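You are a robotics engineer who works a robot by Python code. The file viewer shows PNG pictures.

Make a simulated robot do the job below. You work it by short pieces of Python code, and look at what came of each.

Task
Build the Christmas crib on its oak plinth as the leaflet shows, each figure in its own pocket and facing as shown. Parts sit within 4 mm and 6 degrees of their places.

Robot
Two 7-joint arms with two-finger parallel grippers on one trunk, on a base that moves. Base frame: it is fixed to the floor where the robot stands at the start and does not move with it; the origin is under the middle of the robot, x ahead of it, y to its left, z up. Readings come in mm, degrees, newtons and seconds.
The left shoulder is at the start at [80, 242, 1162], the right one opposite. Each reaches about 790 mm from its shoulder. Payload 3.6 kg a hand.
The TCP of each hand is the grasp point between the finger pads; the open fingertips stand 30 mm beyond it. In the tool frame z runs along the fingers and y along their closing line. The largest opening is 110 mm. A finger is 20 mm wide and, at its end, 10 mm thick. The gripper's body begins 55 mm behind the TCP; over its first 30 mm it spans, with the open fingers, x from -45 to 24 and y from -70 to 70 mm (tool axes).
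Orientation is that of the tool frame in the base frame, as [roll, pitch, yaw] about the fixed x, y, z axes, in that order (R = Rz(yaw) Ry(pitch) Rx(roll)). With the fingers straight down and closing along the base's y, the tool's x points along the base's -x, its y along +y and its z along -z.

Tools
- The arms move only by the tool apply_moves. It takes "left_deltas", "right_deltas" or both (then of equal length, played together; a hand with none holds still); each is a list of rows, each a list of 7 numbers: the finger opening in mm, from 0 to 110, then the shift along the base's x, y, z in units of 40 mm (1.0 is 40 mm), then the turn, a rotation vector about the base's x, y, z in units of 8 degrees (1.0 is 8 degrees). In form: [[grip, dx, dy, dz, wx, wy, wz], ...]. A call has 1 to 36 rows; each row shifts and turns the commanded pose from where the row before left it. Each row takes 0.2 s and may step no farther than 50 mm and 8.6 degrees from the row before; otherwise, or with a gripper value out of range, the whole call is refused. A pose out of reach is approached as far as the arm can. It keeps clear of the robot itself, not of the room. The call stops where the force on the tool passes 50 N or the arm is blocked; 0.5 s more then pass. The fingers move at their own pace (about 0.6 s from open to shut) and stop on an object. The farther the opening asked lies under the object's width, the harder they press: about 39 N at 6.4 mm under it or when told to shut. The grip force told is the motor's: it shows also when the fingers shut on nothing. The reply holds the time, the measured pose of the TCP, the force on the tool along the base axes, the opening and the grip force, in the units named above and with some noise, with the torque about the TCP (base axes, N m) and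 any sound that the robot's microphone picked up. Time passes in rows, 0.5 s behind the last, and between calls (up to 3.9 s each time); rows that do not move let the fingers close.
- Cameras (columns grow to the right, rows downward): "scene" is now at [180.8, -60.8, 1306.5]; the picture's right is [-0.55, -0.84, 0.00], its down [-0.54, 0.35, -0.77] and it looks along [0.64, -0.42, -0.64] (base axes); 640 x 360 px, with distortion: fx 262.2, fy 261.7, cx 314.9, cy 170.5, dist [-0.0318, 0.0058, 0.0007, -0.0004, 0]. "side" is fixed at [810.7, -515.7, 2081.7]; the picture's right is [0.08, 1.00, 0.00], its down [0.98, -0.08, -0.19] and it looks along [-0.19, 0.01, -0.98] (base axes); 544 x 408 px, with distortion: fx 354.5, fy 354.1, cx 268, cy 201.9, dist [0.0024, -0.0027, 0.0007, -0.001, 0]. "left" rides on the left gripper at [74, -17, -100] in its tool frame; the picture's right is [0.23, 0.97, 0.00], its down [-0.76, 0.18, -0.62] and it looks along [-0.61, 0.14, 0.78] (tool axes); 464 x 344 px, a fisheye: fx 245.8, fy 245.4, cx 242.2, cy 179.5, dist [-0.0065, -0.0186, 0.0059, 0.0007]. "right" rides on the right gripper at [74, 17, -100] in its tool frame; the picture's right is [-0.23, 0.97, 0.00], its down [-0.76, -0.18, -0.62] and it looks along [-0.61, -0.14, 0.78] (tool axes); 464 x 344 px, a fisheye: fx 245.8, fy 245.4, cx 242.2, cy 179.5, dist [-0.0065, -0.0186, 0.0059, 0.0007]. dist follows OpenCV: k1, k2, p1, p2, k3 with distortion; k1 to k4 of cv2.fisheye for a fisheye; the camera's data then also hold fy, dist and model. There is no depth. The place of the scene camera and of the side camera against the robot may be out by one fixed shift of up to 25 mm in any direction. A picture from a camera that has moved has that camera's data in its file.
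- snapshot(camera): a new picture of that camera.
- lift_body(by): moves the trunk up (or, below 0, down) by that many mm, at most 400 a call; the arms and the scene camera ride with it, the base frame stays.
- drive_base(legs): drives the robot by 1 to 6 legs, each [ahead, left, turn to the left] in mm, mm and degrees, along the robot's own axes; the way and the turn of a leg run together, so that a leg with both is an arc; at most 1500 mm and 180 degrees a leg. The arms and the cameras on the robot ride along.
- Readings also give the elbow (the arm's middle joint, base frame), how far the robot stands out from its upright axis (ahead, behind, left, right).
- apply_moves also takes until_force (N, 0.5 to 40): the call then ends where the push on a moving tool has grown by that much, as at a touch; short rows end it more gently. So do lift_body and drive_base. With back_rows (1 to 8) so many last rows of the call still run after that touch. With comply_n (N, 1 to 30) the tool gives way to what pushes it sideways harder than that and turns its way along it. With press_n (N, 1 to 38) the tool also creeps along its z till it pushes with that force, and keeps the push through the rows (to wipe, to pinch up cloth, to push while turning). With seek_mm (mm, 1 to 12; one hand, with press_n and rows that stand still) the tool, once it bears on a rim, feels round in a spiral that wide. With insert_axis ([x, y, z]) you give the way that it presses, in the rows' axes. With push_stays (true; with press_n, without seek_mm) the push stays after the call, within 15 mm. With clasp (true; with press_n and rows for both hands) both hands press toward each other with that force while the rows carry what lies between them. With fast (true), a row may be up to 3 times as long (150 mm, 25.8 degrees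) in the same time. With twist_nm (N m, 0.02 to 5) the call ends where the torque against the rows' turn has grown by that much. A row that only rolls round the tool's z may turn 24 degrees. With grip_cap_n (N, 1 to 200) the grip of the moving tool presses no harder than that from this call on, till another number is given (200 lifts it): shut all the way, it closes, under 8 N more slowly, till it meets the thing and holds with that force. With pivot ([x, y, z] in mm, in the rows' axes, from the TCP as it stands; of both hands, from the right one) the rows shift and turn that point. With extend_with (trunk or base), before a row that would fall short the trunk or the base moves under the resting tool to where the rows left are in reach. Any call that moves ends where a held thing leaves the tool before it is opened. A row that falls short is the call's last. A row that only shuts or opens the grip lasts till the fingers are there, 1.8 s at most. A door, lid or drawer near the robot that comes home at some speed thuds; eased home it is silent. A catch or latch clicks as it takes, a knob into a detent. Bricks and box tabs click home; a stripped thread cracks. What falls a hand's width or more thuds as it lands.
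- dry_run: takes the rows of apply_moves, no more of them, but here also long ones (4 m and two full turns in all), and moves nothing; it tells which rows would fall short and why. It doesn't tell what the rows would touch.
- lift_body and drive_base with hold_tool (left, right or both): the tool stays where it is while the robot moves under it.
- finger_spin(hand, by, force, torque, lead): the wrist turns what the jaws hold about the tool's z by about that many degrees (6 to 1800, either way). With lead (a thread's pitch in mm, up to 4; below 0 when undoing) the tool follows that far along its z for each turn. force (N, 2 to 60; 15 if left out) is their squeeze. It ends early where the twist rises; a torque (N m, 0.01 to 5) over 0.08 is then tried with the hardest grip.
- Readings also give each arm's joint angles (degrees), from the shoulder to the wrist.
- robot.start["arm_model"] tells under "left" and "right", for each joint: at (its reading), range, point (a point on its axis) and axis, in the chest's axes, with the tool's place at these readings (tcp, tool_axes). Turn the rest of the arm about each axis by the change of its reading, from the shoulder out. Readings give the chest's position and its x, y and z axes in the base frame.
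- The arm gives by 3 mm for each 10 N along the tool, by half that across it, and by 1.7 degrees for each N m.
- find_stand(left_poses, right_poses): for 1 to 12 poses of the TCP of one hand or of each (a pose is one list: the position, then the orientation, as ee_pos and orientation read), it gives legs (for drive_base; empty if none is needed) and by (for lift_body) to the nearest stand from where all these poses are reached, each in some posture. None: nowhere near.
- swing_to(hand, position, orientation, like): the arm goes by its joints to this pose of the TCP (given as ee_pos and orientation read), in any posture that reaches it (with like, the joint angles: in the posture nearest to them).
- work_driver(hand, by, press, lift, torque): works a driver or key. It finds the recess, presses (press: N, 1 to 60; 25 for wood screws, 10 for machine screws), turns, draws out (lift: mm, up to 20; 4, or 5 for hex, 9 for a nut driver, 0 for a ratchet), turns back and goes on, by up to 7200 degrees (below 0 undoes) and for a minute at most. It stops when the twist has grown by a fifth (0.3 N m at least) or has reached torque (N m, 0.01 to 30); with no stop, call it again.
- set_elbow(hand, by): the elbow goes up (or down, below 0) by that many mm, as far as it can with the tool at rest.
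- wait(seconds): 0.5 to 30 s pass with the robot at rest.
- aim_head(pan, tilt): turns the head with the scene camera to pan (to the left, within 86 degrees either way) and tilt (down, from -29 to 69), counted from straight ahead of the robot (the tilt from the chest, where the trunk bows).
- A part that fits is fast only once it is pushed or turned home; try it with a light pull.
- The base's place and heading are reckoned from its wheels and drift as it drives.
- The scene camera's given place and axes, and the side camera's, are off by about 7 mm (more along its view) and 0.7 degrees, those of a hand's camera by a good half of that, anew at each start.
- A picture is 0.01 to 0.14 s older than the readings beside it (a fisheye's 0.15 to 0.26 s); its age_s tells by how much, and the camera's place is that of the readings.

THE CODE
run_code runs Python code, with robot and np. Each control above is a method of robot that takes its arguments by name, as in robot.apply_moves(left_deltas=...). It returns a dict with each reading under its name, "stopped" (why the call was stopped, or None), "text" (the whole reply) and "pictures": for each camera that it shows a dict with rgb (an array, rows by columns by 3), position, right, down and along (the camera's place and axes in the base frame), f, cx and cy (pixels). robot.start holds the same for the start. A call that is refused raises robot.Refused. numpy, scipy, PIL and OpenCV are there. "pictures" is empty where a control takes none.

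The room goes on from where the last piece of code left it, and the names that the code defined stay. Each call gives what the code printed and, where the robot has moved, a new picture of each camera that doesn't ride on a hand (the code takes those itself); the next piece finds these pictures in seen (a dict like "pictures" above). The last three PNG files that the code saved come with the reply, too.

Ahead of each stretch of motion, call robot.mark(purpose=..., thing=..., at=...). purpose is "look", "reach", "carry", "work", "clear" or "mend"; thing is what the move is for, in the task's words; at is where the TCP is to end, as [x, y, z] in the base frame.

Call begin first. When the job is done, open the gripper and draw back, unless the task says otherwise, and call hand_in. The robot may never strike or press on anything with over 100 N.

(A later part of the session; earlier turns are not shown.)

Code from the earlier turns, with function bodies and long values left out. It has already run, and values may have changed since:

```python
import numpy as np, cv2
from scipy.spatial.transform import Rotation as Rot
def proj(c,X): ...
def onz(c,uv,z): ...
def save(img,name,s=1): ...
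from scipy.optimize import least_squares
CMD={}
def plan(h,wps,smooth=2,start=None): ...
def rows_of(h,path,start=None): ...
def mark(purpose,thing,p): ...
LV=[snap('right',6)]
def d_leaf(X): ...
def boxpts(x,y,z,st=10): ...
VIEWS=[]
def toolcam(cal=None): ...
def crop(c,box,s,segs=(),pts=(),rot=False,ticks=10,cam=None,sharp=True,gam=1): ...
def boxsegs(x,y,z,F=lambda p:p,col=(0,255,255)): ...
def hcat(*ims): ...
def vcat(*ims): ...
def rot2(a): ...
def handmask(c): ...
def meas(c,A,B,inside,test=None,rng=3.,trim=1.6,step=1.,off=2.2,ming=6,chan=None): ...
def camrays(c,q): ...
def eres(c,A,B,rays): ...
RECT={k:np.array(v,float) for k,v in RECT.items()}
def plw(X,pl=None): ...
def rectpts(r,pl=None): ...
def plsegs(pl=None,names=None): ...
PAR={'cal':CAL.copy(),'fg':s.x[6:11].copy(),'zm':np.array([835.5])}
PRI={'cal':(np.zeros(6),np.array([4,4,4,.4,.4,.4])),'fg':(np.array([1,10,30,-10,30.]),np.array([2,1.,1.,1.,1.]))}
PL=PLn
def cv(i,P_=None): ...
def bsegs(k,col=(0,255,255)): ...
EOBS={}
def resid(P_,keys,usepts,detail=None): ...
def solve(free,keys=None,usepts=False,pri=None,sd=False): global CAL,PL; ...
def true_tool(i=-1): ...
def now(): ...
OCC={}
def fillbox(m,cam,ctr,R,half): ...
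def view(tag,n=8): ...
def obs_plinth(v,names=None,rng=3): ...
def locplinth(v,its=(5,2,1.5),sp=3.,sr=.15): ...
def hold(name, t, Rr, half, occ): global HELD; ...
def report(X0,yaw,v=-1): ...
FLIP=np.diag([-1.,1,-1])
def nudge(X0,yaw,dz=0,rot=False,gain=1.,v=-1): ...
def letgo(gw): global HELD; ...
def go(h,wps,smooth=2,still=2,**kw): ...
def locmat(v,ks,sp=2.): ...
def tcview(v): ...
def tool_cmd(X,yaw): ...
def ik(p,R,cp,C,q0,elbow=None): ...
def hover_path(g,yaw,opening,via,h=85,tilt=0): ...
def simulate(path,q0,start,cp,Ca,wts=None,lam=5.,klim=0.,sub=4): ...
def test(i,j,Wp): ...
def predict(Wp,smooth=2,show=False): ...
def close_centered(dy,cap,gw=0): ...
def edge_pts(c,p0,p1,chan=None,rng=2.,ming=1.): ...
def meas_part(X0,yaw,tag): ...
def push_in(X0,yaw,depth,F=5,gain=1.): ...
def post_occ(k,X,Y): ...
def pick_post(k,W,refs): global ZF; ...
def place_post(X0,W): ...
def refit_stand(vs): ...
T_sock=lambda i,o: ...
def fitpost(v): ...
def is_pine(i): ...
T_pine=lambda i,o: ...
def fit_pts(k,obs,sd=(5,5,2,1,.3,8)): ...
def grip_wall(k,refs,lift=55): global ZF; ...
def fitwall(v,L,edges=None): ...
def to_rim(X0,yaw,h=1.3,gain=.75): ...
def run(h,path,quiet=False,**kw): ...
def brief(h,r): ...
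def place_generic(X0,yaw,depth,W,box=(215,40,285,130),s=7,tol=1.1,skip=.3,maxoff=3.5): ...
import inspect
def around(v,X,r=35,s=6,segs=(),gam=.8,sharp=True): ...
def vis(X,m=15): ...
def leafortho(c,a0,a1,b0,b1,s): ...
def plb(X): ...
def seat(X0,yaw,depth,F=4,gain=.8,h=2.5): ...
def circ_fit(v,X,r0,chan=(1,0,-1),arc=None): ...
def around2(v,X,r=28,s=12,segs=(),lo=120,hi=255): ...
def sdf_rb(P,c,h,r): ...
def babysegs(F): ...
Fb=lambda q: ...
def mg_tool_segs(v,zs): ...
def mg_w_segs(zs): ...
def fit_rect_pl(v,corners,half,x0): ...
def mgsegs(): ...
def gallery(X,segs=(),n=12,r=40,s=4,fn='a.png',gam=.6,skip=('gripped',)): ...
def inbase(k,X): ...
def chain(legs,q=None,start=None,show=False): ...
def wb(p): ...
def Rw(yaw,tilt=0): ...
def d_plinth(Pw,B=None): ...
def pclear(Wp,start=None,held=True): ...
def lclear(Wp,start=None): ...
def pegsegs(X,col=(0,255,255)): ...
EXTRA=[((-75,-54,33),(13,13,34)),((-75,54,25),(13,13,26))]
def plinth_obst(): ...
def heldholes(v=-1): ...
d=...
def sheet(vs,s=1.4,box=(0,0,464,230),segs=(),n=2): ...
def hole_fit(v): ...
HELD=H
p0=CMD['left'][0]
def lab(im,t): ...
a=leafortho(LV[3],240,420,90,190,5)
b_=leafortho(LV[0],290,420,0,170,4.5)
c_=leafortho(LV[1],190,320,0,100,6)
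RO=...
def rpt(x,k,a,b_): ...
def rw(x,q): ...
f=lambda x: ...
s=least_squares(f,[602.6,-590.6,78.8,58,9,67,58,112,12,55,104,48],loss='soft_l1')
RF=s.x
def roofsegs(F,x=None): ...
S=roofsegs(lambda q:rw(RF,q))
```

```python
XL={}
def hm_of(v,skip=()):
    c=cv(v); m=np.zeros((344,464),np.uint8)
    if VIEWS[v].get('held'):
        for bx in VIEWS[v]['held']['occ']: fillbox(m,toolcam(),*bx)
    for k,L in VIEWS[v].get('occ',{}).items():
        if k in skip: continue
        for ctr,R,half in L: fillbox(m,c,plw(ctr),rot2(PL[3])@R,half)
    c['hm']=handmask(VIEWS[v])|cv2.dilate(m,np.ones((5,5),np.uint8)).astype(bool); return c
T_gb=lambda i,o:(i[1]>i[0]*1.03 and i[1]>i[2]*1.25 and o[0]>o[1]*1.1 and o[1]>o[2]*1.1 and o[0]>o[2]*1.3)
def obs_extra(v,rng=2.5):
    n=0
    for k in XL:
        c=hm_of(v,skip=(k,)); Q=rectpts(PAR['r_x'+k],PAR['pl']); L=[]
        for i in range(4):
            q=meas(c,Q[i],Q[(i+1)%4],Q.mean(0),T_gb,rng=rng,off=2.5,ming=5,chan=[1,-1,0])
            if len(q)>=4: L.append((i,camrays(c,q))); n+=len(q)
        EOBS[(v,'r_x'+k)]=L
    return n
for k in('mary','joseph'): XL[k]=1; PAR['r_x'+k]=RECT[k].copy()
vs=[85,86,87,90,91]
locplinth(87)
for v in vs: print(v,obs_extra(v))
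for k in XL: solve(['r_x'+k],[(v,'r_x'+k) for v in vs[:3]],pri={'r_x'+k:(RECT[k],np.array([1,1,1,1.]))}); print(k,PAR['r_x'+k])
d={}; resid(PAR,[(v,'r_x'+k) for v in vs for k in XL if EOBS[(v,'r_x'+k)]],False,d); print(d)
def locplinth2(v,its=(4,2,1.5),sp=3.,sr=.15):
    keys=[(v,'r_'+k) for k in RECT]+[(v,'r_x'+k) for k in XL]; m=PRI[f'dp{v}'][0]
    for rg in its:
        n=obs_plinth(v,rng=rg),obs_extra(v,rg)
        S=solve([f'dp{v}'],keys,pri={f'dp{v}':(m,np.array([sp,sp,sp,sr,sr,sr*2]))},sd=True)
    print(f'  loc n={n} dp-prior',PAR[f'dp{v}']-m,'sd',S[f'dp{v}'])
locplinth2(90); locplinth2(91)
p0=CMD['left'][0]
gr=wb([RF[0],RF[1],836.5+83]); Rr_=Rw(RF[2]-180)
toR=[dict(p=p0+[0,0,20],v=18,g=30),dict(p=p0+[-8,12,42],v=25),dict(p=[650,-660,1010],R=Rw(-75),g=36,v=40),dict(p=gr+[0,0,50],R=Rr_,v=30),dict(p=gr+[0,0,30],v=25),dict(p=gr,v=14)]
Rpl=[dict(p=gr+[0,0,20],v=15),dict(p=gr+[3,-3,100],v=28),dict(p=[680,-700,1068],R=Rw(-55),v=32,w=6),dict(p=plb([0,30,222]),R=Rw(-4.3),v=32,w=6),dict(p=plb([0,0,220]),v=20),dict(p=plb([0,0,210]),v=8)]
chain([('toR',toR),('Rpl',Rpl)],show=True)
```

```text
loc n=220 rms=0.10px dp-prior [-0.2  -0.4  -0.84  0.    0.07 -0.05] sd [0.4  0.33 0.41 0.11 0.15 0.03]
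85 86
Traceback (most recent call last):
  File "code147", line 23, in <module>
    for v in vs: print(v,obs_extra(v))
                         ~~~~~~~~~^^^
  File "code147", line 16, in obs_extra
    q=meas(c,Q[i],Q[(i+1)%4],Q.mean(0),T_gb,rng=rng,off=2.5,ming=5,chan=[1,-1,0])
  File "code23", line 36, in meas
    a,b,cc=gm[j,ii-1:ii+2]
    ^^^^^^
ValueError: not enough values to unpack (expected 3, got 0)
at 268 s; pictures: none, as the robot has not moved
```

```python
exec(inspect.getsource(meas).replace("gm2[:,np.abs(s)>rng]=-1","gm2[:,np.abs(s)>rng]=-1e9"),globals())
for v in vs: print(v,obs_extra(v))
for k in XL: solve(['r_x'+k],[(v,'r_x'+k) for v in vs[:3]],pri={'r_x'+k:(RECT[k],np.array([1,1,1,1.]))}); print(k,PAR['r_x'+k])
d={}; resid(PAR,[(v,'r_x'+k) for v in vs for k in XL if EOBS[(v,'r_x'+k)]],False,d); print(d)
def locplinth2(v,its=(4,2,1.5),sp=3.,sr=.15):
    keys=[(v,'r_'+k) for k in RECT]+[(v,'r_x'+k) for k in XL]; m=PRI[f'dp{v}'][0]
    for rg in its:
        n=obs_plinth(v,rng=rg),obs_extra(v,rg)
        S=solve([f'dp{v}'],keys,pri={f'dp{v}':(m,np.array([sp,sp,sp,sr,sr,sr*2]))},sd=True)
    print(f'  loc n={n} dp-prior',PAR[f'dp{v}']-m,'sd',S[f'dp{v}'])
locplinth2(90); locplinth2(91)
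p0=CMD['left'][0]
gr=wb([RF[0],RF[1],836.5+83]); Rr_=Rw(RF[2]-180)
toR=[dict(p=p0+[0,0,20],v=18,g=30),dict(p=p0+[-8,12,42],v=25),dict(p=[650,-660,1010],R=Rw(-75),g=36,v=40),dict(p=gr+[0,0,50],R=Rr_,v=30),dict(p=gr+[0,0,30],v=25),dict(p=gr,v=14)]
Rpl=[dict(p=gr+[0,0,20],v=15),dict(p=gr+[3,-3,100],v=28),dict(p=[680,-700,1068],R=Rw(-55),v=32,w=6),dict(p=plb([0,30,222]),R=Rw(-4.3),v=32,w=6),dict(p=plb([0,0,220]),v=20),dict(p=plb([0,0,210]),v=8)]
chain([('toR',toR),('Rpl',Rpl)],show=True)
```

```text
85 86
86 98
87 96
90 53
91 72
mary [-75.08  54.13  29.48  29.73]
joseph [-74.97 -53.75  29.45  29.68]
{(85, 'r_xmary'): [(0, 22, 0.01, 0.05), (1, 10, -0.04, 0.07), (3, 8, -0.03, 0.06)], (85, 'r_xjoseph'): [(0, 25, -0.07, 0.11), (1, 13, -0.06, 0.11), (3, 8, -0.02, 0.06)], (86, 'r_xmary'): [(0, 24, 0.0, 0.06), (1, 21, -0.05, 0.14), (3, 8, -0.01, 0.05)], (86, 'r_xjoseph'): [(0, 26, -0.03, 0.06), (1, 19, -0.03, 0.08)], (87, 'r_xmary'): [(0, 24, 0.01, 0.09), (1, 20, -0.01, 0.17), (3, 9, 0.04, 0.05)], (87, 'r_xjoseph'): [(0, 25, 0.06, 0.07), (1, 18, 0.03, 0.16)], (90, 'r_xmary'): [(0, 6, 0.14, 0.08), (1, 21, -0.13, 0.13), (2, 15, -0.55, 0.08)], (90, 'r_xjoseph'): [(1, 6, -0.29, 0.16), (2, 5, -0.04, 0.1)], (91, 'r_xmary'): [(0, 9, -0.06, 0.07), (1, 26, -0.1, 0.14), (2, 18, -0.32, 0.18)], (91, 'r_xjoseph'): [(1, 13, 0.19, 0.23), (2, 6, 0.44, 0.15)]}
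  loc n=(83, 54) dp-prior [ 0.46  0.76 -1.06 -0.24 -0.01  0.04] sd [0.42 0.65 0.37 0.21 0.15 0.06]
  loc n=(92, 73) dp-prior [-0.16  0.23 -0.98 -0.26 -0.    0.05] sd [0.35 0.49 0.32 0.19 0.15 0.05]
     [ -50.   96.   58.   92.  126. -106.  105.] [ 647. -520. 1181.] 0.0
     [ -49.   95.   59.   92.  128. -110.  107.] [ 646. -518. 1182.] 0.0
     [ -46.   94.   60.   94.  130. -115.  110.] [ 644. -510. 1180.] 0.0
     [ -45.   91.   61.   98.  132. -119.  108.] [ 642. -497. 1173.] 0.0
     [ -44.   88.   62.  102.  133. -122.  104.] [ 638. -484. 1163.] 0.0
     [ -43.   84.   63.  105.  133. -125.   99.] [ 633. -471. 1153.] 0.0
     [ -43.   81.   64.  109.  135. -128.   94.] [ 627. -458. 1143.] 0.0
     [ -42.   78.   65.  112.  136. -132.   89.] [ 621. -446. 1133.] 0.0
     [ -42.   75.   66.  116.  138. -135.   84.] [ 614. -435. 1123.] 0.0
     [ -42.   72.   68.  119.  140. -138.   79.] [ 606. -424. 1114.] 0.0
     [ -42.   69.   69.  122.  142. -142.   74.] [ 598. -414. 1104.] 0.0
     [ -42.   66.   71.  125.  145. -145.   69.] [ 588. -403. 1095.] 0.0
     [ -43.   61.   72.  129.  147. -149.   63.] [ 574. -389. 1082.] 0.0
     [ -43.   56.   72.  133.  148. -152.   57.] [ 553. -374. 1065.] 0.0
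     [ -42.   49.   72.  136.  149. -156.   50.] [ 528. -359. 1048.] 0.0
     [ -41.   44.   71.  139.  149. -160.   45.] [ 505. -352. 1029.] 0.0
     [ -39.   40.   68.  139.  146. -162.   42.] [ 490. -352. 1011.] 0.0
     [ -37.   38.   65.  139.  142. -162.   40.] [ 481. -356.  998.] 0.0
     [ -35.   36.   63.  138.  140. -162.   38.] [ 474. -359.  989.] 0.0
     [ -35.   36.   62.  138.  139. -162.   37.] [ 472. -360.  986.] 0.0
toR: rows 20 arm-leaf 217 hand-leaf 107 low elbow [ 472. -360.  986.] miss 0.0 J7 37..110 end [ -35.   36.   62.  138.  139. -162.   37.] [ 472. -360.  986.]
     [ -35.   36.   63.  138.  139. -162.   38.] [ 475. -359.  990.] 0.0
     [ -37.   38.   65.  139.  141. -160.   39.] [ 483. -355. 1002.] 0.0
     [ -41.   42.   70.  139.  145. -158.   40.] [ 496. -349. 1024.] 0.0
     [ -46.   46.   77.  139.  151. -156.   42.] [ 511. -344. 1050.] 0.0
     [ -51.   50.   83.  138.  155. -155.   43.] [ 523. -343. 1074.] 0.0
     [ -53.   53.   87.  137.  157. -153.   47.] [ 537. -348. 1091.] 0.0
     [ -54.   57.   87.  134.  156. -150.   52.] [ 551. -358. 1101.] 0.0
     [ -56.   60.   88.  132.  154. -148.   57.] [ 564. -368. 1111.] 0.0
     [ -57.   64.   88.  129.  153. -146.   62.] [ 576. -379. 1121.] 0.0
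     [ -58.   67.   89.  126.  152. -145.   66.] [ 587. -391. 1130.] 0.0
     [ -59.   70.   90.  123.  152. -143.   71.] [ 597. -403. 1139.] 0.0
     [ -61.   74.   91.  120.  151. -142.   76.] [ 606. -416. 1147.] 0.0
     [ -62.   77.   92.  116.  151. -142.   82.] [ 614. -430. 1154.] 0.0
     [ -63.   80.   92.  113.  149. -140.   86.] [ 622. -444. 1160.] 0.0
     [ -63.   83.   91.  110.  147. -138.   90.] [ 629. -459. 1165.] 0.0
     [ -64.   86.   91.  107.  146. -137.   95.] [ 635. -475. 1170.] 0.0
     [ -64.   89.   90.  103.  144. -135.   99.] [ 640. -491. 1175.] 0.0
     [ -64.   93.   89.   99.  143. -133.  103.] [ 644. -507. 1179.] 0.0
     [ -64.   96.   88.   95.  141. -132.  107.] [ 647. -524. 1184.] 0.0
     [ -64.   99.   87.   91.  140. -130.  111.] [ 649. -541. 1188.] 0.0
     [ -64.  103.   86.   87.  139. -128.  114.] [ 651. -559. 1193.] 0.0
     [ -64.  106.   85.   82.  138. -127.  117.] [ 651. -577. 1197.] 0.0
     [ -64.  109.   84.   79.  137. -125.  117.] [ 650. -594. 1201.] 0.0
     [ -64.  111.   82.   77.  137. -123.  116.] [ 649. -605. 1203.] 0.0
     [ -64.  112.   81.   77.  136. -122.  115.] [ 649. -606. 1203.] 0.0
     [ -64.  111.   81.   77.  136. -121.  115.] [ 649. -606. 1203.] 0.0
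Rpl: rows 26 arm-leaf 211 hand-leaf 110 low elbow [ 475. -359.  990.] miss 0.0 J7 38..117 end [ -64.  111.   81.   77.  136. -121.  115.] [ 649. -606. 1203.]
at 268 s; pictures: none, as the robot has not moved
```

```python
EXTRA.append(((0,85,105),(54,9,5)))
pclear(toR,start=(p0,CMD['left'][1],28),held=False)
mark('clear','beam',p0+[0,0,35])
letgo(28)
OCC['bL']=[(np.array([0,85,105.]),np.eye(3),np.array([55,10,6.]))]
v=view('beam1 released'); vJ=v; locplinth2(v)
mark('reach','roof',gr)
r=go('left',toR)
v=view('at roof'); locmat(v,['sheep','shepherd'])
S=roofsegs(lambda q:rw(RF,q))
save(crop(cv(v),(0,0,464,250),3,S+bsegs('shepherd'),ticks=20,gam=.8),'a.png')
save(crop(cv(vJ),(0,0,340,230),3,[],gam=.7,ticks=20),'b.png')
```

```text
clearance hand [5, 12, 24, 23, 22, 25, 34, 47, 62, 79, 98, 116, 131, 142, 147, 149, 146, 142, 140, 140]
t=268.9 stop=None p=[ 746.5 -794.2  978.2] err=[-1.26 -0.16 -0.5 ] rerr=[ 0.04 -0.06  0.07] F=[0.05, -0.02, 0.54] tq=[0.0, -0.04, 0.02] w=28.0 gf=0.0
   q [-51.0, 95.7, 57.8, 91.6, 125.9, -105.1, 104.8] elb [647.5, -520.7, 1179.4]
view 92 beam1 released
  loc n=(92, 71) dp-prior [-0.4   0.71 -1.04 -0.37 -0.01  0.02] sd [0.35 0.51 0.32 0.19 0.15 0.05]
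t=273.4 stop=None p=[ 600.4 -587.8  918.9] err=[-2.25  1.38 -0.6 ] rerr=[-0.34  0.37  0.32] F=[0.58, -0.17, -0.32] tq=[-0.02, 0.02, 0.02] w=34.7 gf=0.2
   q [-43.9, 39.3, 64.0, 138.2, 125.5, -141.3, 23.8] elb [479.3, -342.4, 1020.8]
view 93 at roof
  locmat 93 [0, 13] [ 0.4  -0.03 -0.84 -0.    0.   -0.17] sd [0.57 0.47 0.82]
at 273 s; pictures: scene, side, a.png, b.png
```

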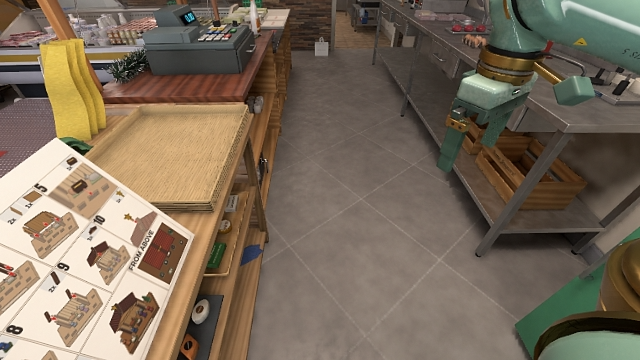

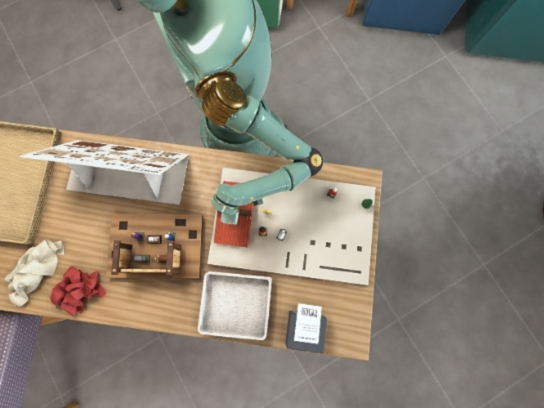

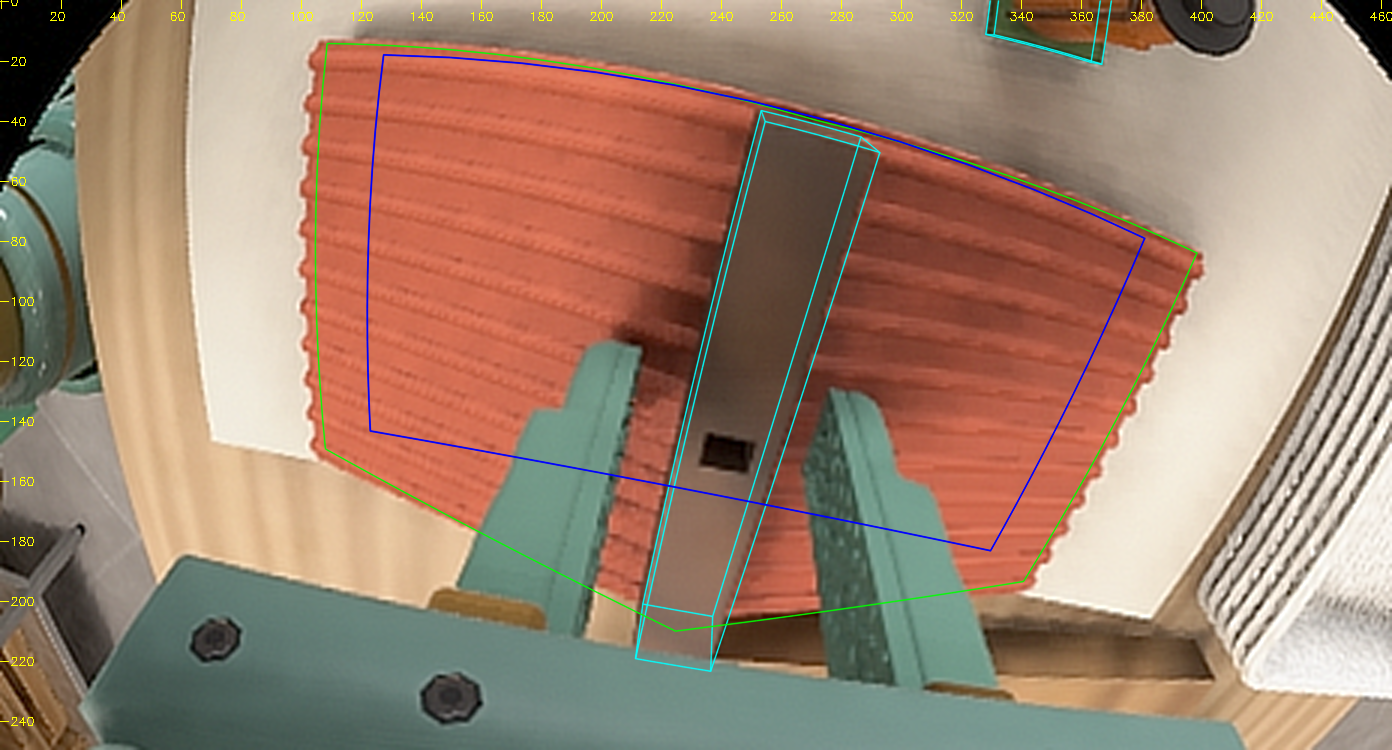

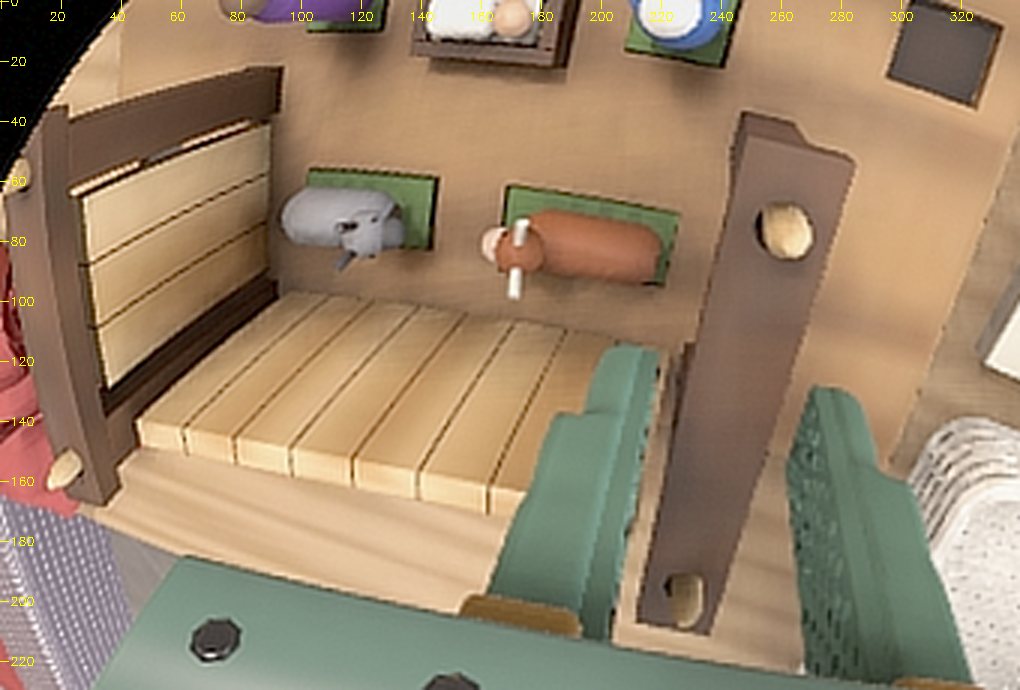

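```python
p,R=true_tool(v); Hh=onz(cv(v),np.array([[241.8,150.2]]),836.5+66.2)[0]; ht=R.T@(Hh-p); print('hole in tool',ht)
r=close_centered(float(np.clip(ht[1],-2,2))*.8,200)
v=view('roof gripped',12)
p,R=true_tool(v); print(p, 'underside z in tool',(R.T@(rw(RF,(0,0,0))-p)))
hold('roof',[ht[0],0,p[2]-836.5],R.T@rot2(RF[2]-180),[58,9,33],[([0,0,12],[60,114,13]),([0,0,30],[60,70,8]),([0,0,42],[60,35,6]),([0,0,57],[59,10,10])])
def heldF(v=-1):
    p,R=true_tool(v); return lambda q:p+R@(HELD['t']+HELD['R']@np.array(q,float))
S=roofsegs(heldF(v))
save(crop(cv(v),(80,0,420,240),4,S,ticks=20,gam=.8),'a.png')
save(hcat(crop(cv(v),(220,135,265,170),14,[],gam=.6,ticks=5),crop(cv(v),(235,20,305,70),10,[],gam=.6,ticks=5)),'b.png')
```

```text
hole in tool [ 0.29  0.35 15.32]
t=274.0 stop=None p=[ 600.4 -588.   918.8] err=[-2.25  1.18 -0.7 ] rerr=[-0.26  0.25  0.32] F=[0.2, 0.55, 0.14] tq=[-0.01, -0.04, -0.02] w=17.6 gf=38.6
   q [-43.8, 39.3, 63.9, 138.2, 125.4, -141.3, 23.8] elb [479.3, -342.4, 1020.8]
view 94 roof gripped
[ 600.71 -590.16  918.74] underside z in tool [ 0.3   1.94 82.24]
at 274 s; pictures: scene, side, a.png, b.png
```

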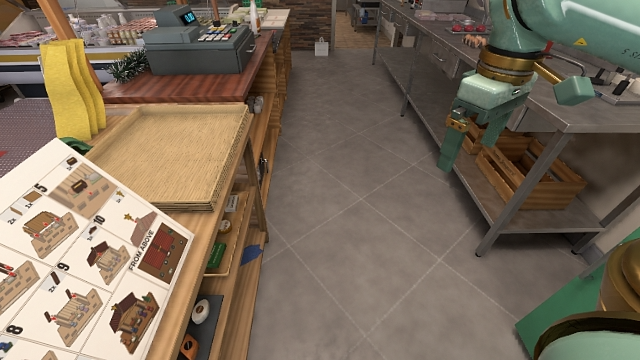

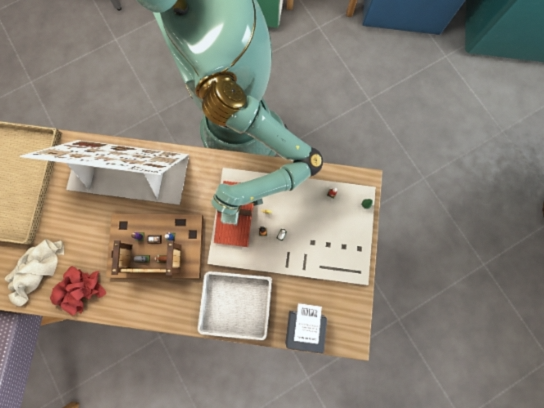

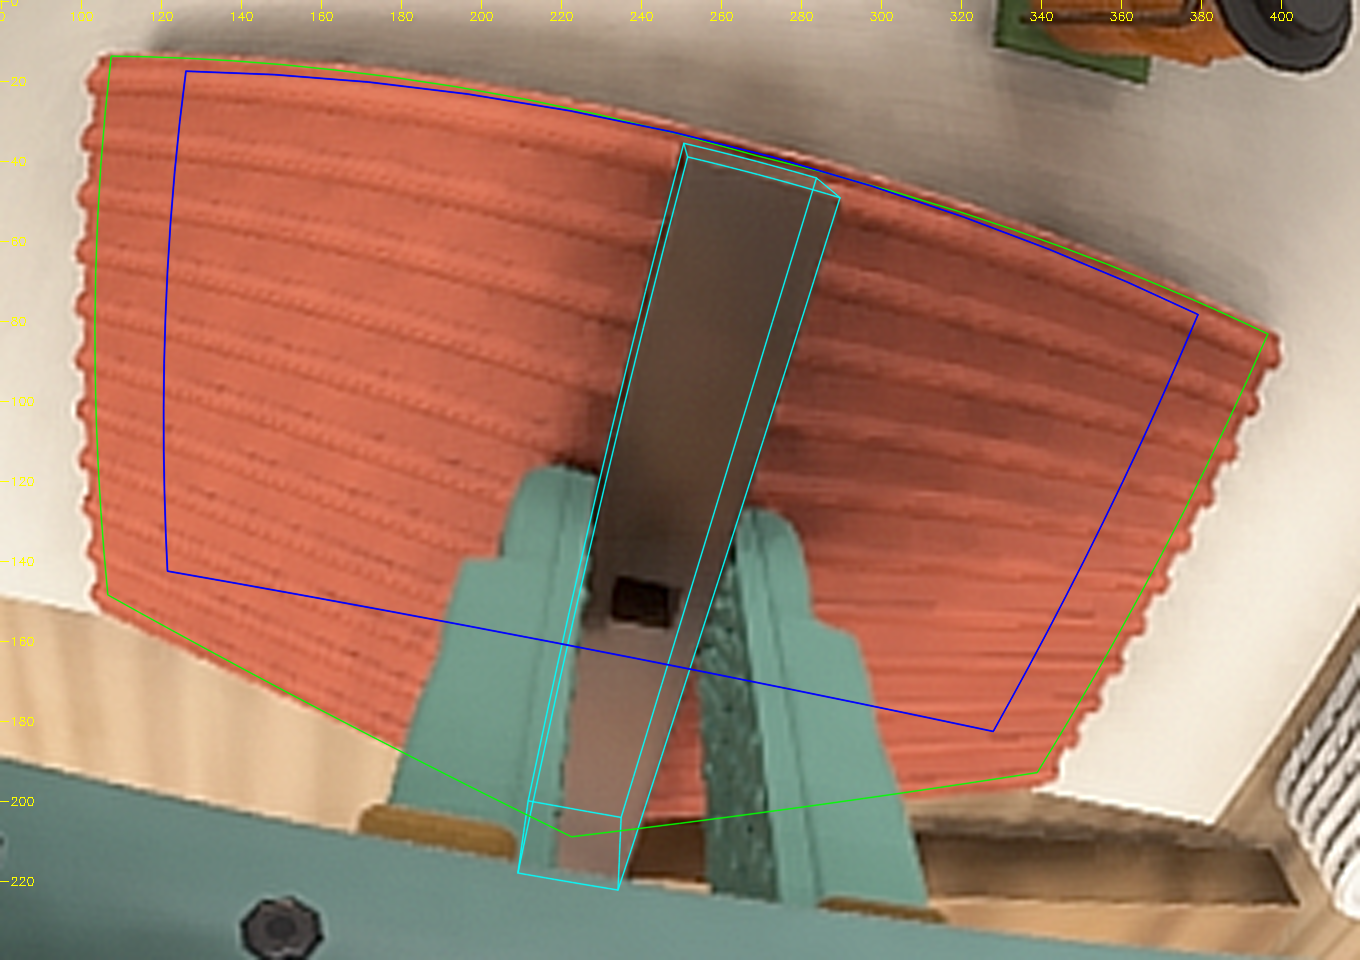

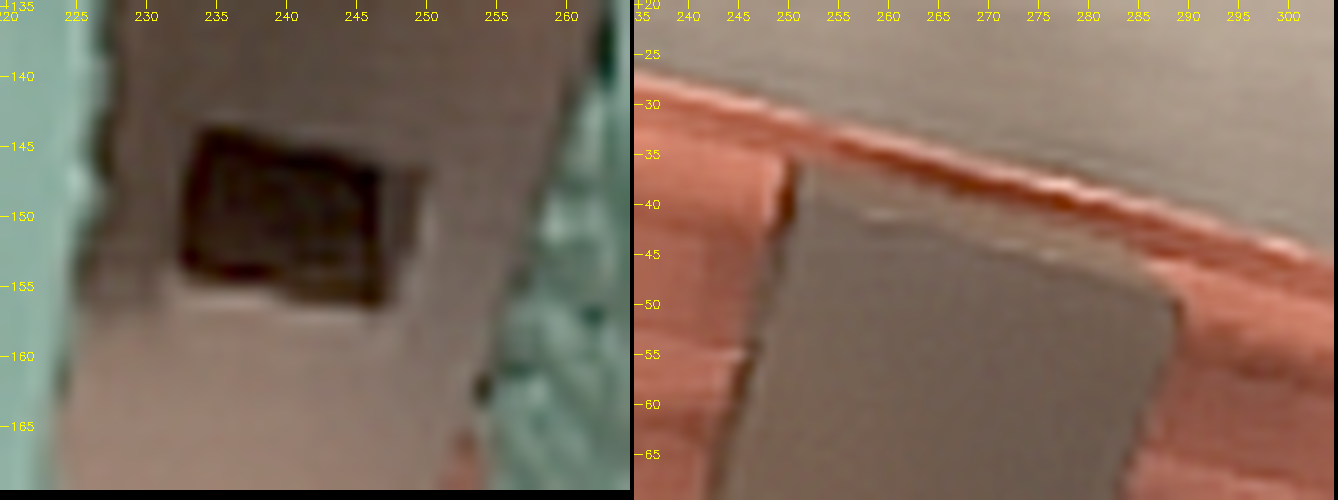

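```python
p0=CMD['left'][0]
pt,Rt=tool_cmd([0,0,127],0)
mark('carry','roof',pt-[0,0,17])
r=go('left',[dict(p=p0+[0,0,8],v=6),dict(p=p0+[0,0,35],v=16),dict(p=p0+[0,0,98],v=28)],smooth=2,still=3)
v=view('roof lifted',12)
S=roofsegs(heldF(v))
save(crop(cv(v),(80,0,420,240),4,S,ticks=20,gam=.8),'a.png')
save(vcat(hcat(crop(cv(v),(220,135,265,170),14,[],gam=.6,ticks=5),crop(cv(v),(235,20,305,70),10,[],gam=.6,ticks=5)),hcat(crop(cv(v),(92,4,122,34),11,[],ticks=5),crop(cv(v),(92,135,122,165),11,[],ticks=5),crop(cv(v),(382,70,412,100),11,[],ticks=5),crop(cv(v),(326,178,356,208),11,[],ticks=5))),'b.png')
```

```text
t=276.3 stop=None p=[ 602.  -588.9 1017.7] err=[-0.65  0.28  0.2 ] rerr=[-0.24  0.35  0.32] F=[-0.39, 0.06, -2.66] tq=[-0.01, 0.02, -0.01] w=17.6 gf=39.4
   q [-60.9, 49.8, 90.1, 138.8, 148.3, -141.3, 32.5] elb [520.3, -325.2, 1108.6]
view 95 roof lifted
at 276 s; pictures: scene, side, a.png, b.png
```

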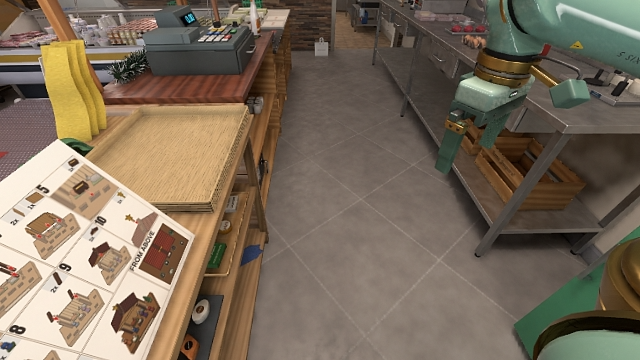

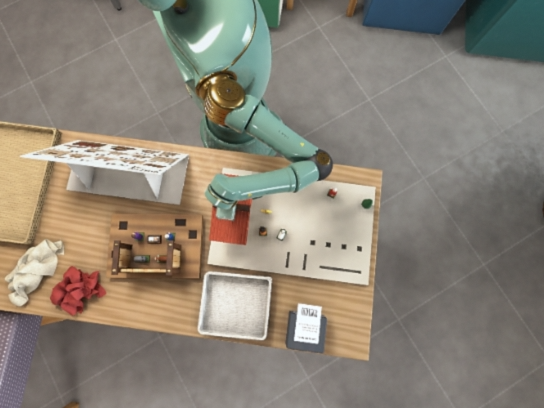

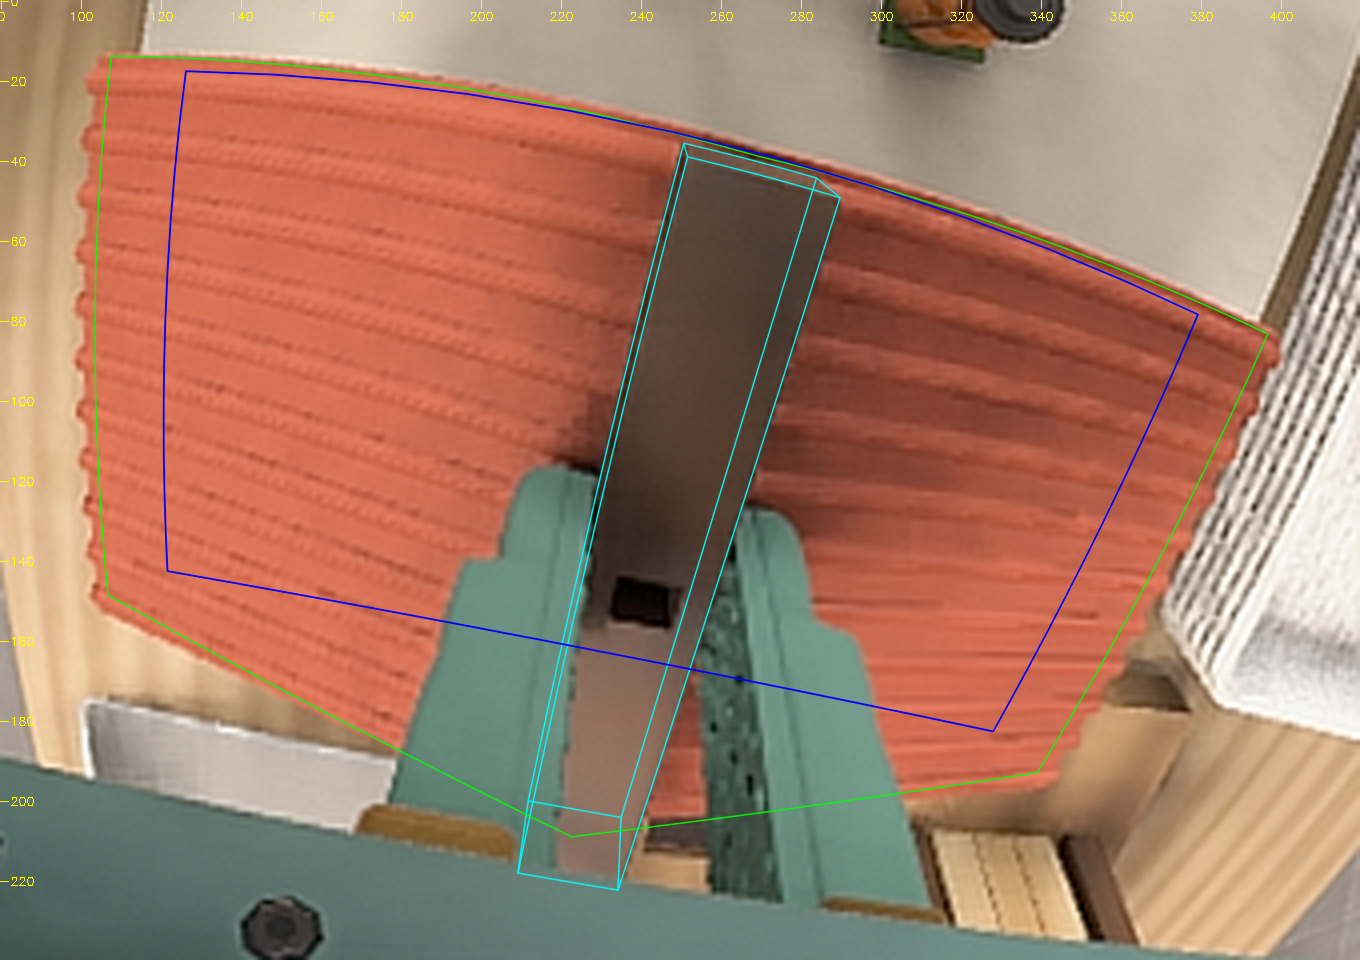

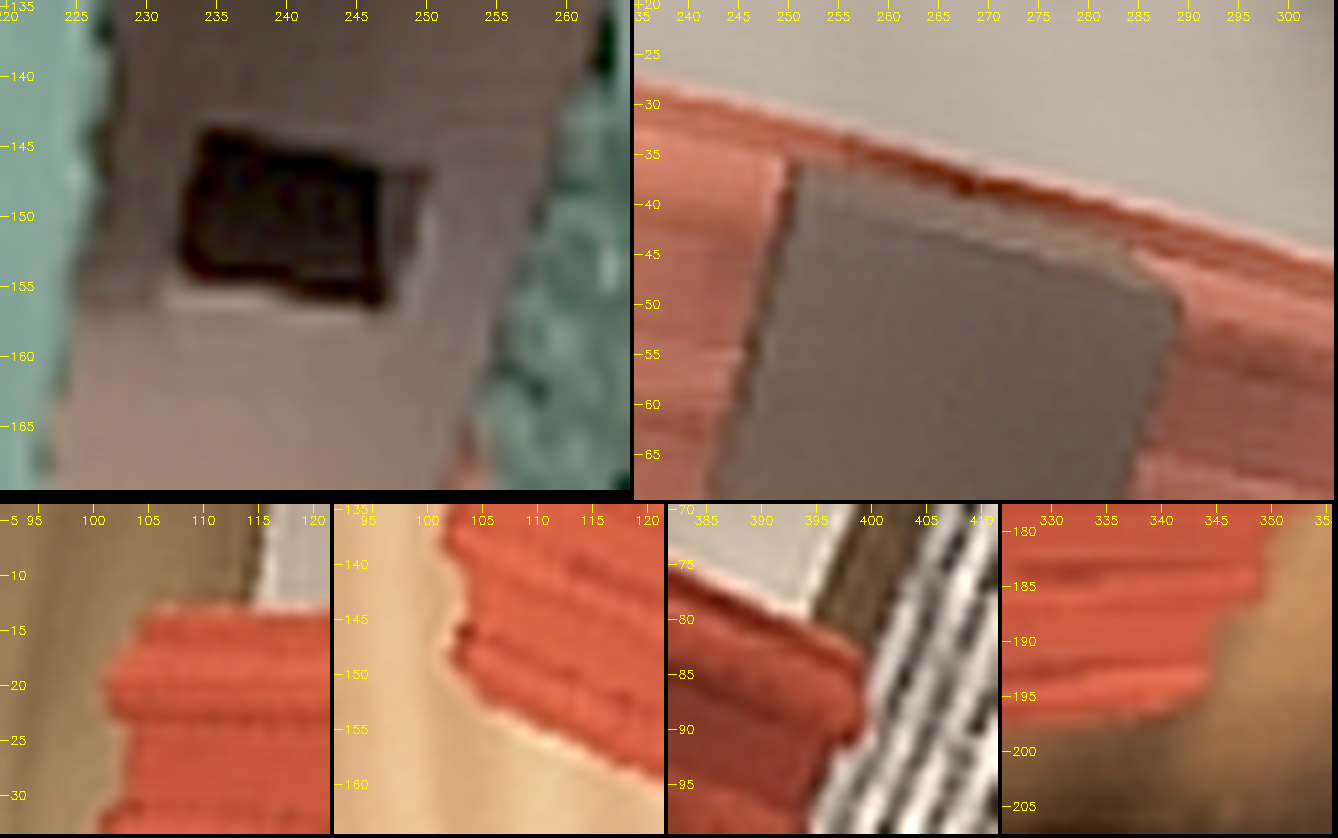

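```python
c=tcview(95); R0=HELD['R']; print(np.degrees(Rot.from_matrix(FLIP@R0).as_rotvec()))
def P_(x,q): return x[:3]+FLIP@Rot.from_rotvec(np.radians(x[3:6])).as_matrix()@np.array(q,float)
# which side is +y of the part in the picture?
print(proj(c,P_(np.array([0,0,82,0,0,0.]),(0,100,10))))
sl=1 if proj(c,P_(np.array([0,0,82,0,0,0.]),(0,100,10)))[0][0]<240 else -1
def feats(x):
    L,wd,hb,hh,rx,ey,ez=x[6:]
    return [((-L,sl*wd,66),(250.9,39.5),.5),((-L,-sl*wd,66),(289.7,49.7),.4),((-L,sl*wd,hb),(250.2,35.3),.5),((-L,-sl*wd,hb),(283,44.5),.7),
     ((-hh,sl*hh,66),(234,143.3),.4),((-hh,-sl*hh,66),(250.4,146.8),.4),((hh,-sl*hh,66),(247.3,157),.4),((hh,sl*hh,66),(231.8,154),.4),
     ((-rx,sl*ey,ez),(101,20),.8),((-rx,-sl*ey,ez),(399.5,87.5),.8),((rx,sl*ey,ez),(102,148.3),.8),((rx,-sl*ey,ez),(344.5,193.5),.8)]
x0=np.array([.3,0,82.3,0,0,0,58,8.9,48,4.3,55,113,10]); sdv=np.array([3,3,.7,.4,.4,1,.5,.15,1.5,.3,3,3,2])
EE=[((-52,-sl*9,66),(-8,-sl*9,66)),((-52,sl*9,66),(-8,sl*9,66)),((22,-sl*9,66),(44,-sl*9,66))]
O=[]
for A,B in EE:
    qq=proj(c,[P_(x0,np.array(A)+(np.array(B)-A)*t) for t in np.linspace(0,1,5)])
    O.append(camrays(c,np.vstack([edge_pts(c,qq[i],qq[i+1],[1,-1,0],2.5) for i in range(4)])))
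def f(x):
    r=[(proj(c,P_(x,q))[0]-uv)/s_ for q,uv,s_ in feats(x)]
    for (A,B),o in zip(EE,O):
        A=np.array(A,float);B=np.array(B,float); A[1]=B[1]=np.sign(A[1])*x[7]; r.append(eres(c,P_(x,A),P_(x,B),o)/(.3*np.sqrt(len(o)/4)))
    return np.concatenate(r+[(x-x0)/sdv])
s=least_squares(f,x0,loss='soft_l1',x_scale=sdv); x=s.x; print(np.round(x,2)); print(np.round(np.sqrt(np.diag(np.linalg.inv(s.jac.T@s.jac))),2)); print(np.round(s.fun[:24].reshape(-1,2),1).tolist(),[len(o) for o in O]); RIN=x.copy()
```

```text
[ 0.18  0.24 -0.34]
[[357.74 140.1 ]]
[ -0.18  -0.08  82.1    0.19   0.17  -0.05  57.9    9.34  47.2    3.93  56.14 114.67  11.53]
[0.51 0.23 0.63 0.19 0.31 0.1  0.37 0.07 1.4  0.17 0.77 1.11 1.43]
[[-3.8, -0.9], [0.0, -0.1], [-3.7, 0.4], [0.8, -0.0], [1.8, -1.6], [-3.0, -3.1], [-3.9, 1.3], [-0.2, 1.9], [-0.3, -1.2], [-0.1, 1.3], [0.2, -0.3], [-0.8, -0.3]] [86, 84, 28]
at 276 s; pictures: none, as the robot has not moved
```

```python
def feats(x):
    L,wd,hb,hh,rx,ey,ez,hy=x[6:]
    return [((-L,sl*wd,66),(251.3,39.5),.7),((-L,-sl*wd,66),(289.7,49.7),.4),((-L,sl*wd,hb),(250.2,35.3),.5),((-L,-sl*wd,hb),(283,44.5),.7),
     ((-hh,sl*hy,66),(234,143.3),.4),((-hh,-sl*hy,66),(250.4,146.8),.4),((hh,-sl*hy,66),(247.3,157),.4),((hh,sl*hy,66),(231.8,154),.4),
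     ((-rx,sl*ey,ez),(101,20),.8),((-rx,-sl*ey,ez),(399.5,87.5),.8),((rx,sl*ey,ez),(102,148.3),.8),((rx,-sl*ey,ez),(344.5,193.5),.8)]
x0=np.array([.3,0,82.3,0,0,0,58,8.9,48,3.5,55,113,10,4.5]); sdv=np.array([3,3,.7,.4,.4,1,.5,.15,1.5,1,3,3,2,1])
def f(x):
    r=[(proj(c,P_(x,q))[0]-uv)/s_ for q,uv,s_ in feats(x)]
    for j,((A,B),o) in enumerate(zip(EE,O)):
        A=np.array(A,float);B=np.array(B,float); A[1]=B[1]=np.sign(A[1])*x[7]
        if j==1: A[2]=B[2]=x[8]
        r.append(eres(c,P_(x,A),P_(x,B),o)/(.3*np.sqrt(len(o)/4)))
    return np.concatenate(r+[(x-x0)/sdv])
s=least_squares(f,x0,loss='soft_l1',x_scale=sdv); x=s.x; print(np.round(x,2)); print(np.round(np.sqrt(np.diag(np.linalg.inv(s.jac.T@s.jac))),2)); print(np.round(s.fun[:24].reshape(-1,2),1).tolist()); RIN=x.copy()
hold('roof',x[:3],FLIP@Rot.from_rotvec(np.radians(x[3:6])).as_matrix(),[58,9,33],[([0,0,7],[60,115,7]),([0,0,20],[60,100,6]),([0,0,32],[60,70,6]),([0,0,43],[60,40,5]),([0,0,57],[59,10,10])])
X0=[0,0]; pt,Rt=tool_cmd([0,0,128],0); p0=CMD['left'][0]; print(pt)
W=[dict(p=p0+[8,-12,22],v=18),dict(p=[680,-690,1070],R=Rw(-60),v=32,w=6),dict(p=plb([0,35,224]),R=Rt,v=32,w=6),dict(p=pt+[0,0,11],v=20),dict(p=pt,v=8)]
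o=predict(W); pclear(W); lclear(W)
print([int(min(d_leaf(p+(c_+boxpts((-h[0],h[0]),(-h[1],h[1]),(-h[2],h[2]),10)@Rr.T)@R.T).min() for c_,Rr,h in HELD['occ'])) for p,R,g in plan('left',W)])
print(robot.dry_run(left_deltas=rows_of('left',plan('left',W)))['text'])
```

```text
[ -0.32   0.11  82.11   0.04   0.07  -0.12  57.97   8.97  46.79   3.4   56.17 114.89  11.3    4.4 ]
[0.47 0.2  0.57 0.18 0.29 0.1  0.31 0.07 1.47 0.13 0.8  1.08 1.36 0.12]
[[-0.7, -0.2], [0.2, -0.3], [-0.8, 0.8], [0.6, -0.2], [0.8, 0.4], [0.2, -0.2], [0.3, 0.1], [-0.2, -0.1], [-0.2, -1.2], [-0.2, 1.6], [-0.0, -0.2], [-0.8, -0.3]]
[ 740.85 -879.06 1055.43]
  predict: arm-leaflet 213 hand-leaflet 113 lowest elbow 1113 miss 0.0 end q [ -64.  112.   81.   77.  136. -120.  115.] [ 649. -605. 1206.]
  clearance hand [180, 182, 181, 170, 159, 149, 140, 129, 117, 104, 92, 81, 75, 72, 72, 72, 73, 76, 82, 89, 92, 90, 89]
  clearance part [109, 104, 100, 98, 92, 83, 71, 58, 46, 31, 21, 20, 20, 20, 20, 20, 20, 20, 19, 18, 13, 8, 6]
  leaflet [160, 154, 142, 128, 118, 113, 115, 123, 130, 129, 127, 132, 131, 123, 123, 129, 140, 151, 157, 160, 160, 158, 158] worst (113, [-45, -70, -55]) end (158, [100, 8, -82])
[145, 139, 126, 110, 99, 95, 100, 107, 109, 105, 99, 103, 115, 129, 145, 161, 172, 182, 189, 192, 195, 196, 197]
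every row is in reach
at 276 s; pictures: scene, side
```

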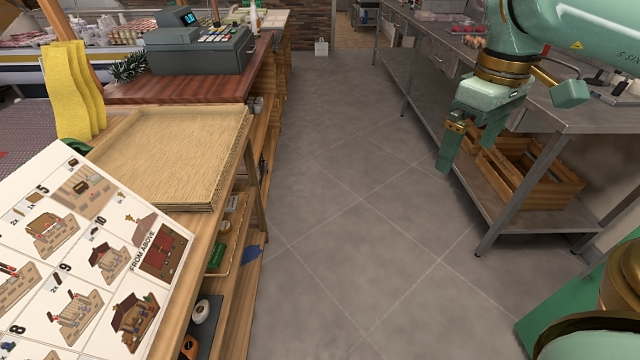

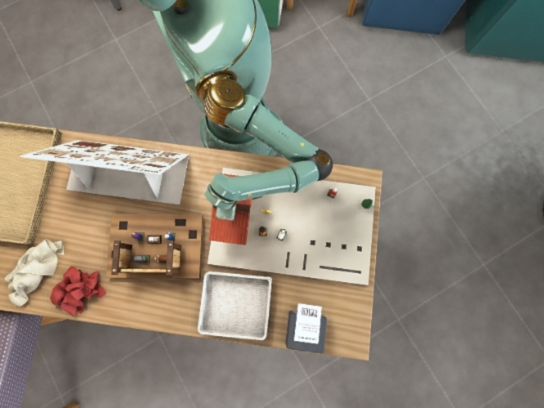

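```python
r=go('left',W,still=3)
v=view('roof over pegs',12); locplinth2(v); X,e=report(X0,0)
S=plsegs()+roofsegs(heldF(v),RF)[-12:]
for a in(-40,40):
    for b_ in(-85,85): S+=pegsegs((a,b_))[:32]
save(crop(cv(v),(20,0,464,240),3.4,S,ticks=20,gam=.8),'a.png')
```

```text
t=281.6 stop=None p=[ 741.1 -878.5 1054.1] err=[ 0.25  0.56 -1.33] rerr=[-0.16 -0.02  0.01] F=[0.24, 0.16, -2.98] tq=[-0.02, -0.01, 0.0] w=17.6 gf=39.4
   q [-50.7, 113.0, 62.2, 77.0, 137.9, -112.8, 109.6] elb [644.3, -605.5, 1225.3]
view 96 roof over pegs
  loc n=(106, 51) dp-prior [-1.   -0.09 -0.96  0.03 -0.02 -0.03] sd [0.55 0.54 0.49 0.14 0.15 0.06]
  part off by [ -0.5   -0.34 126.61] rot [-0.17 -0.07  0.04]
at 282 s; pictures: scene, side, a.png
```

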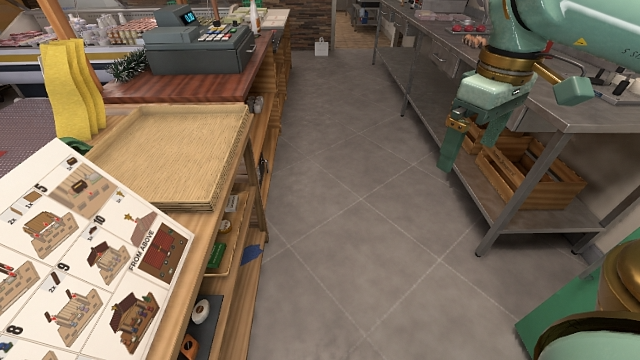

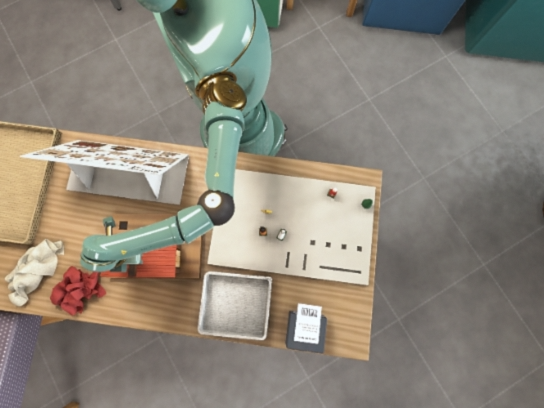

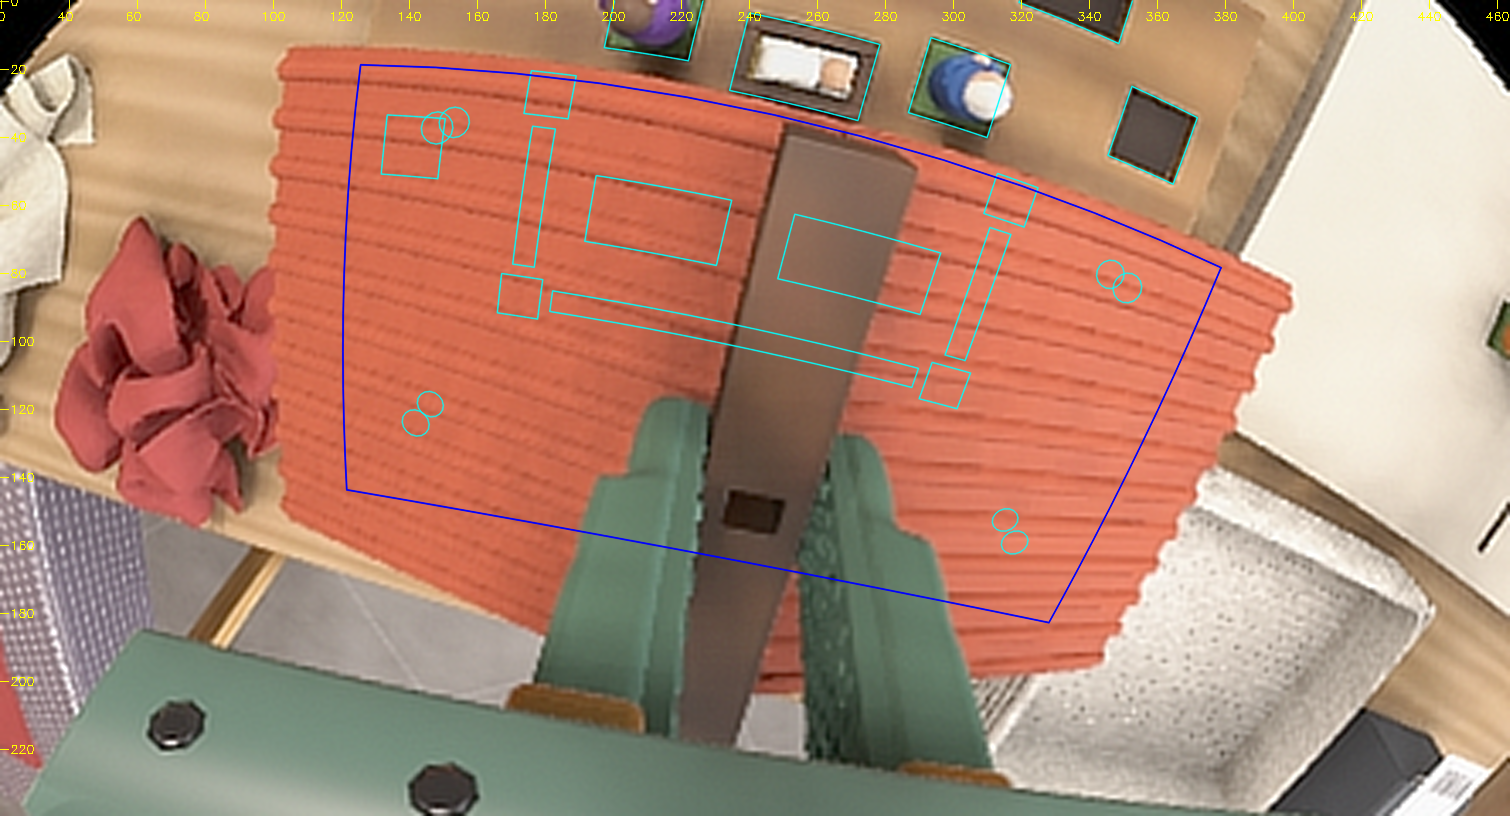

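```python
w=nudge(X0,0,-1.5,gain=.6); p1=w['p']
r=go('left',[dict(p=p1,v=1.5),dict(p=p1+[0,0,-9],v=1.8),dict(p=p1+[0,0,-(X[2]-110)-4],v=2.5)],smooth=0,until_force=6)
v=view('roof down',12); locplinth2(v); X,e=report(X0,0)
S=plsegs()+roofsegs(heldF(v),RF)[:12]
save(crop(cv(v),(20,0,464,240),3.4,S,ticks=20,gam=.8),'a.png')
```

```text
t=284.3 stop=stopped in row 11 (left hand): the force on the tool changed by as much as was asked; the commanded pose now lies on the row's line, as far along as t p=[ 740.8 -879.4 1039.7] err=[-0.36 -0.53  6.38] rerr=[-0.07 -0.13  0.01] F=[1.0, 0.1, -0.5] tq=[0.03, -0.07, 0.0] w=17.6 gf=39.1
   q [-48.4, 113.5, 55.8, 77.6, 136.9, -107.2, 106.5] elb [642.1, -607.5, 1229.6]
view 97 roof down
  loc n=(105, 64) dp-prior [-0.07  0.1  -1.18 -0.01 -0.02  0.09] sd [0.5  0.49 0.46 0.14 0.15 0.06]
  part off by [  0.54  -0.26 110.68] rot [-0.07 -0.14  0.07]
at 284 s; pictures: scene, side, a.png
```

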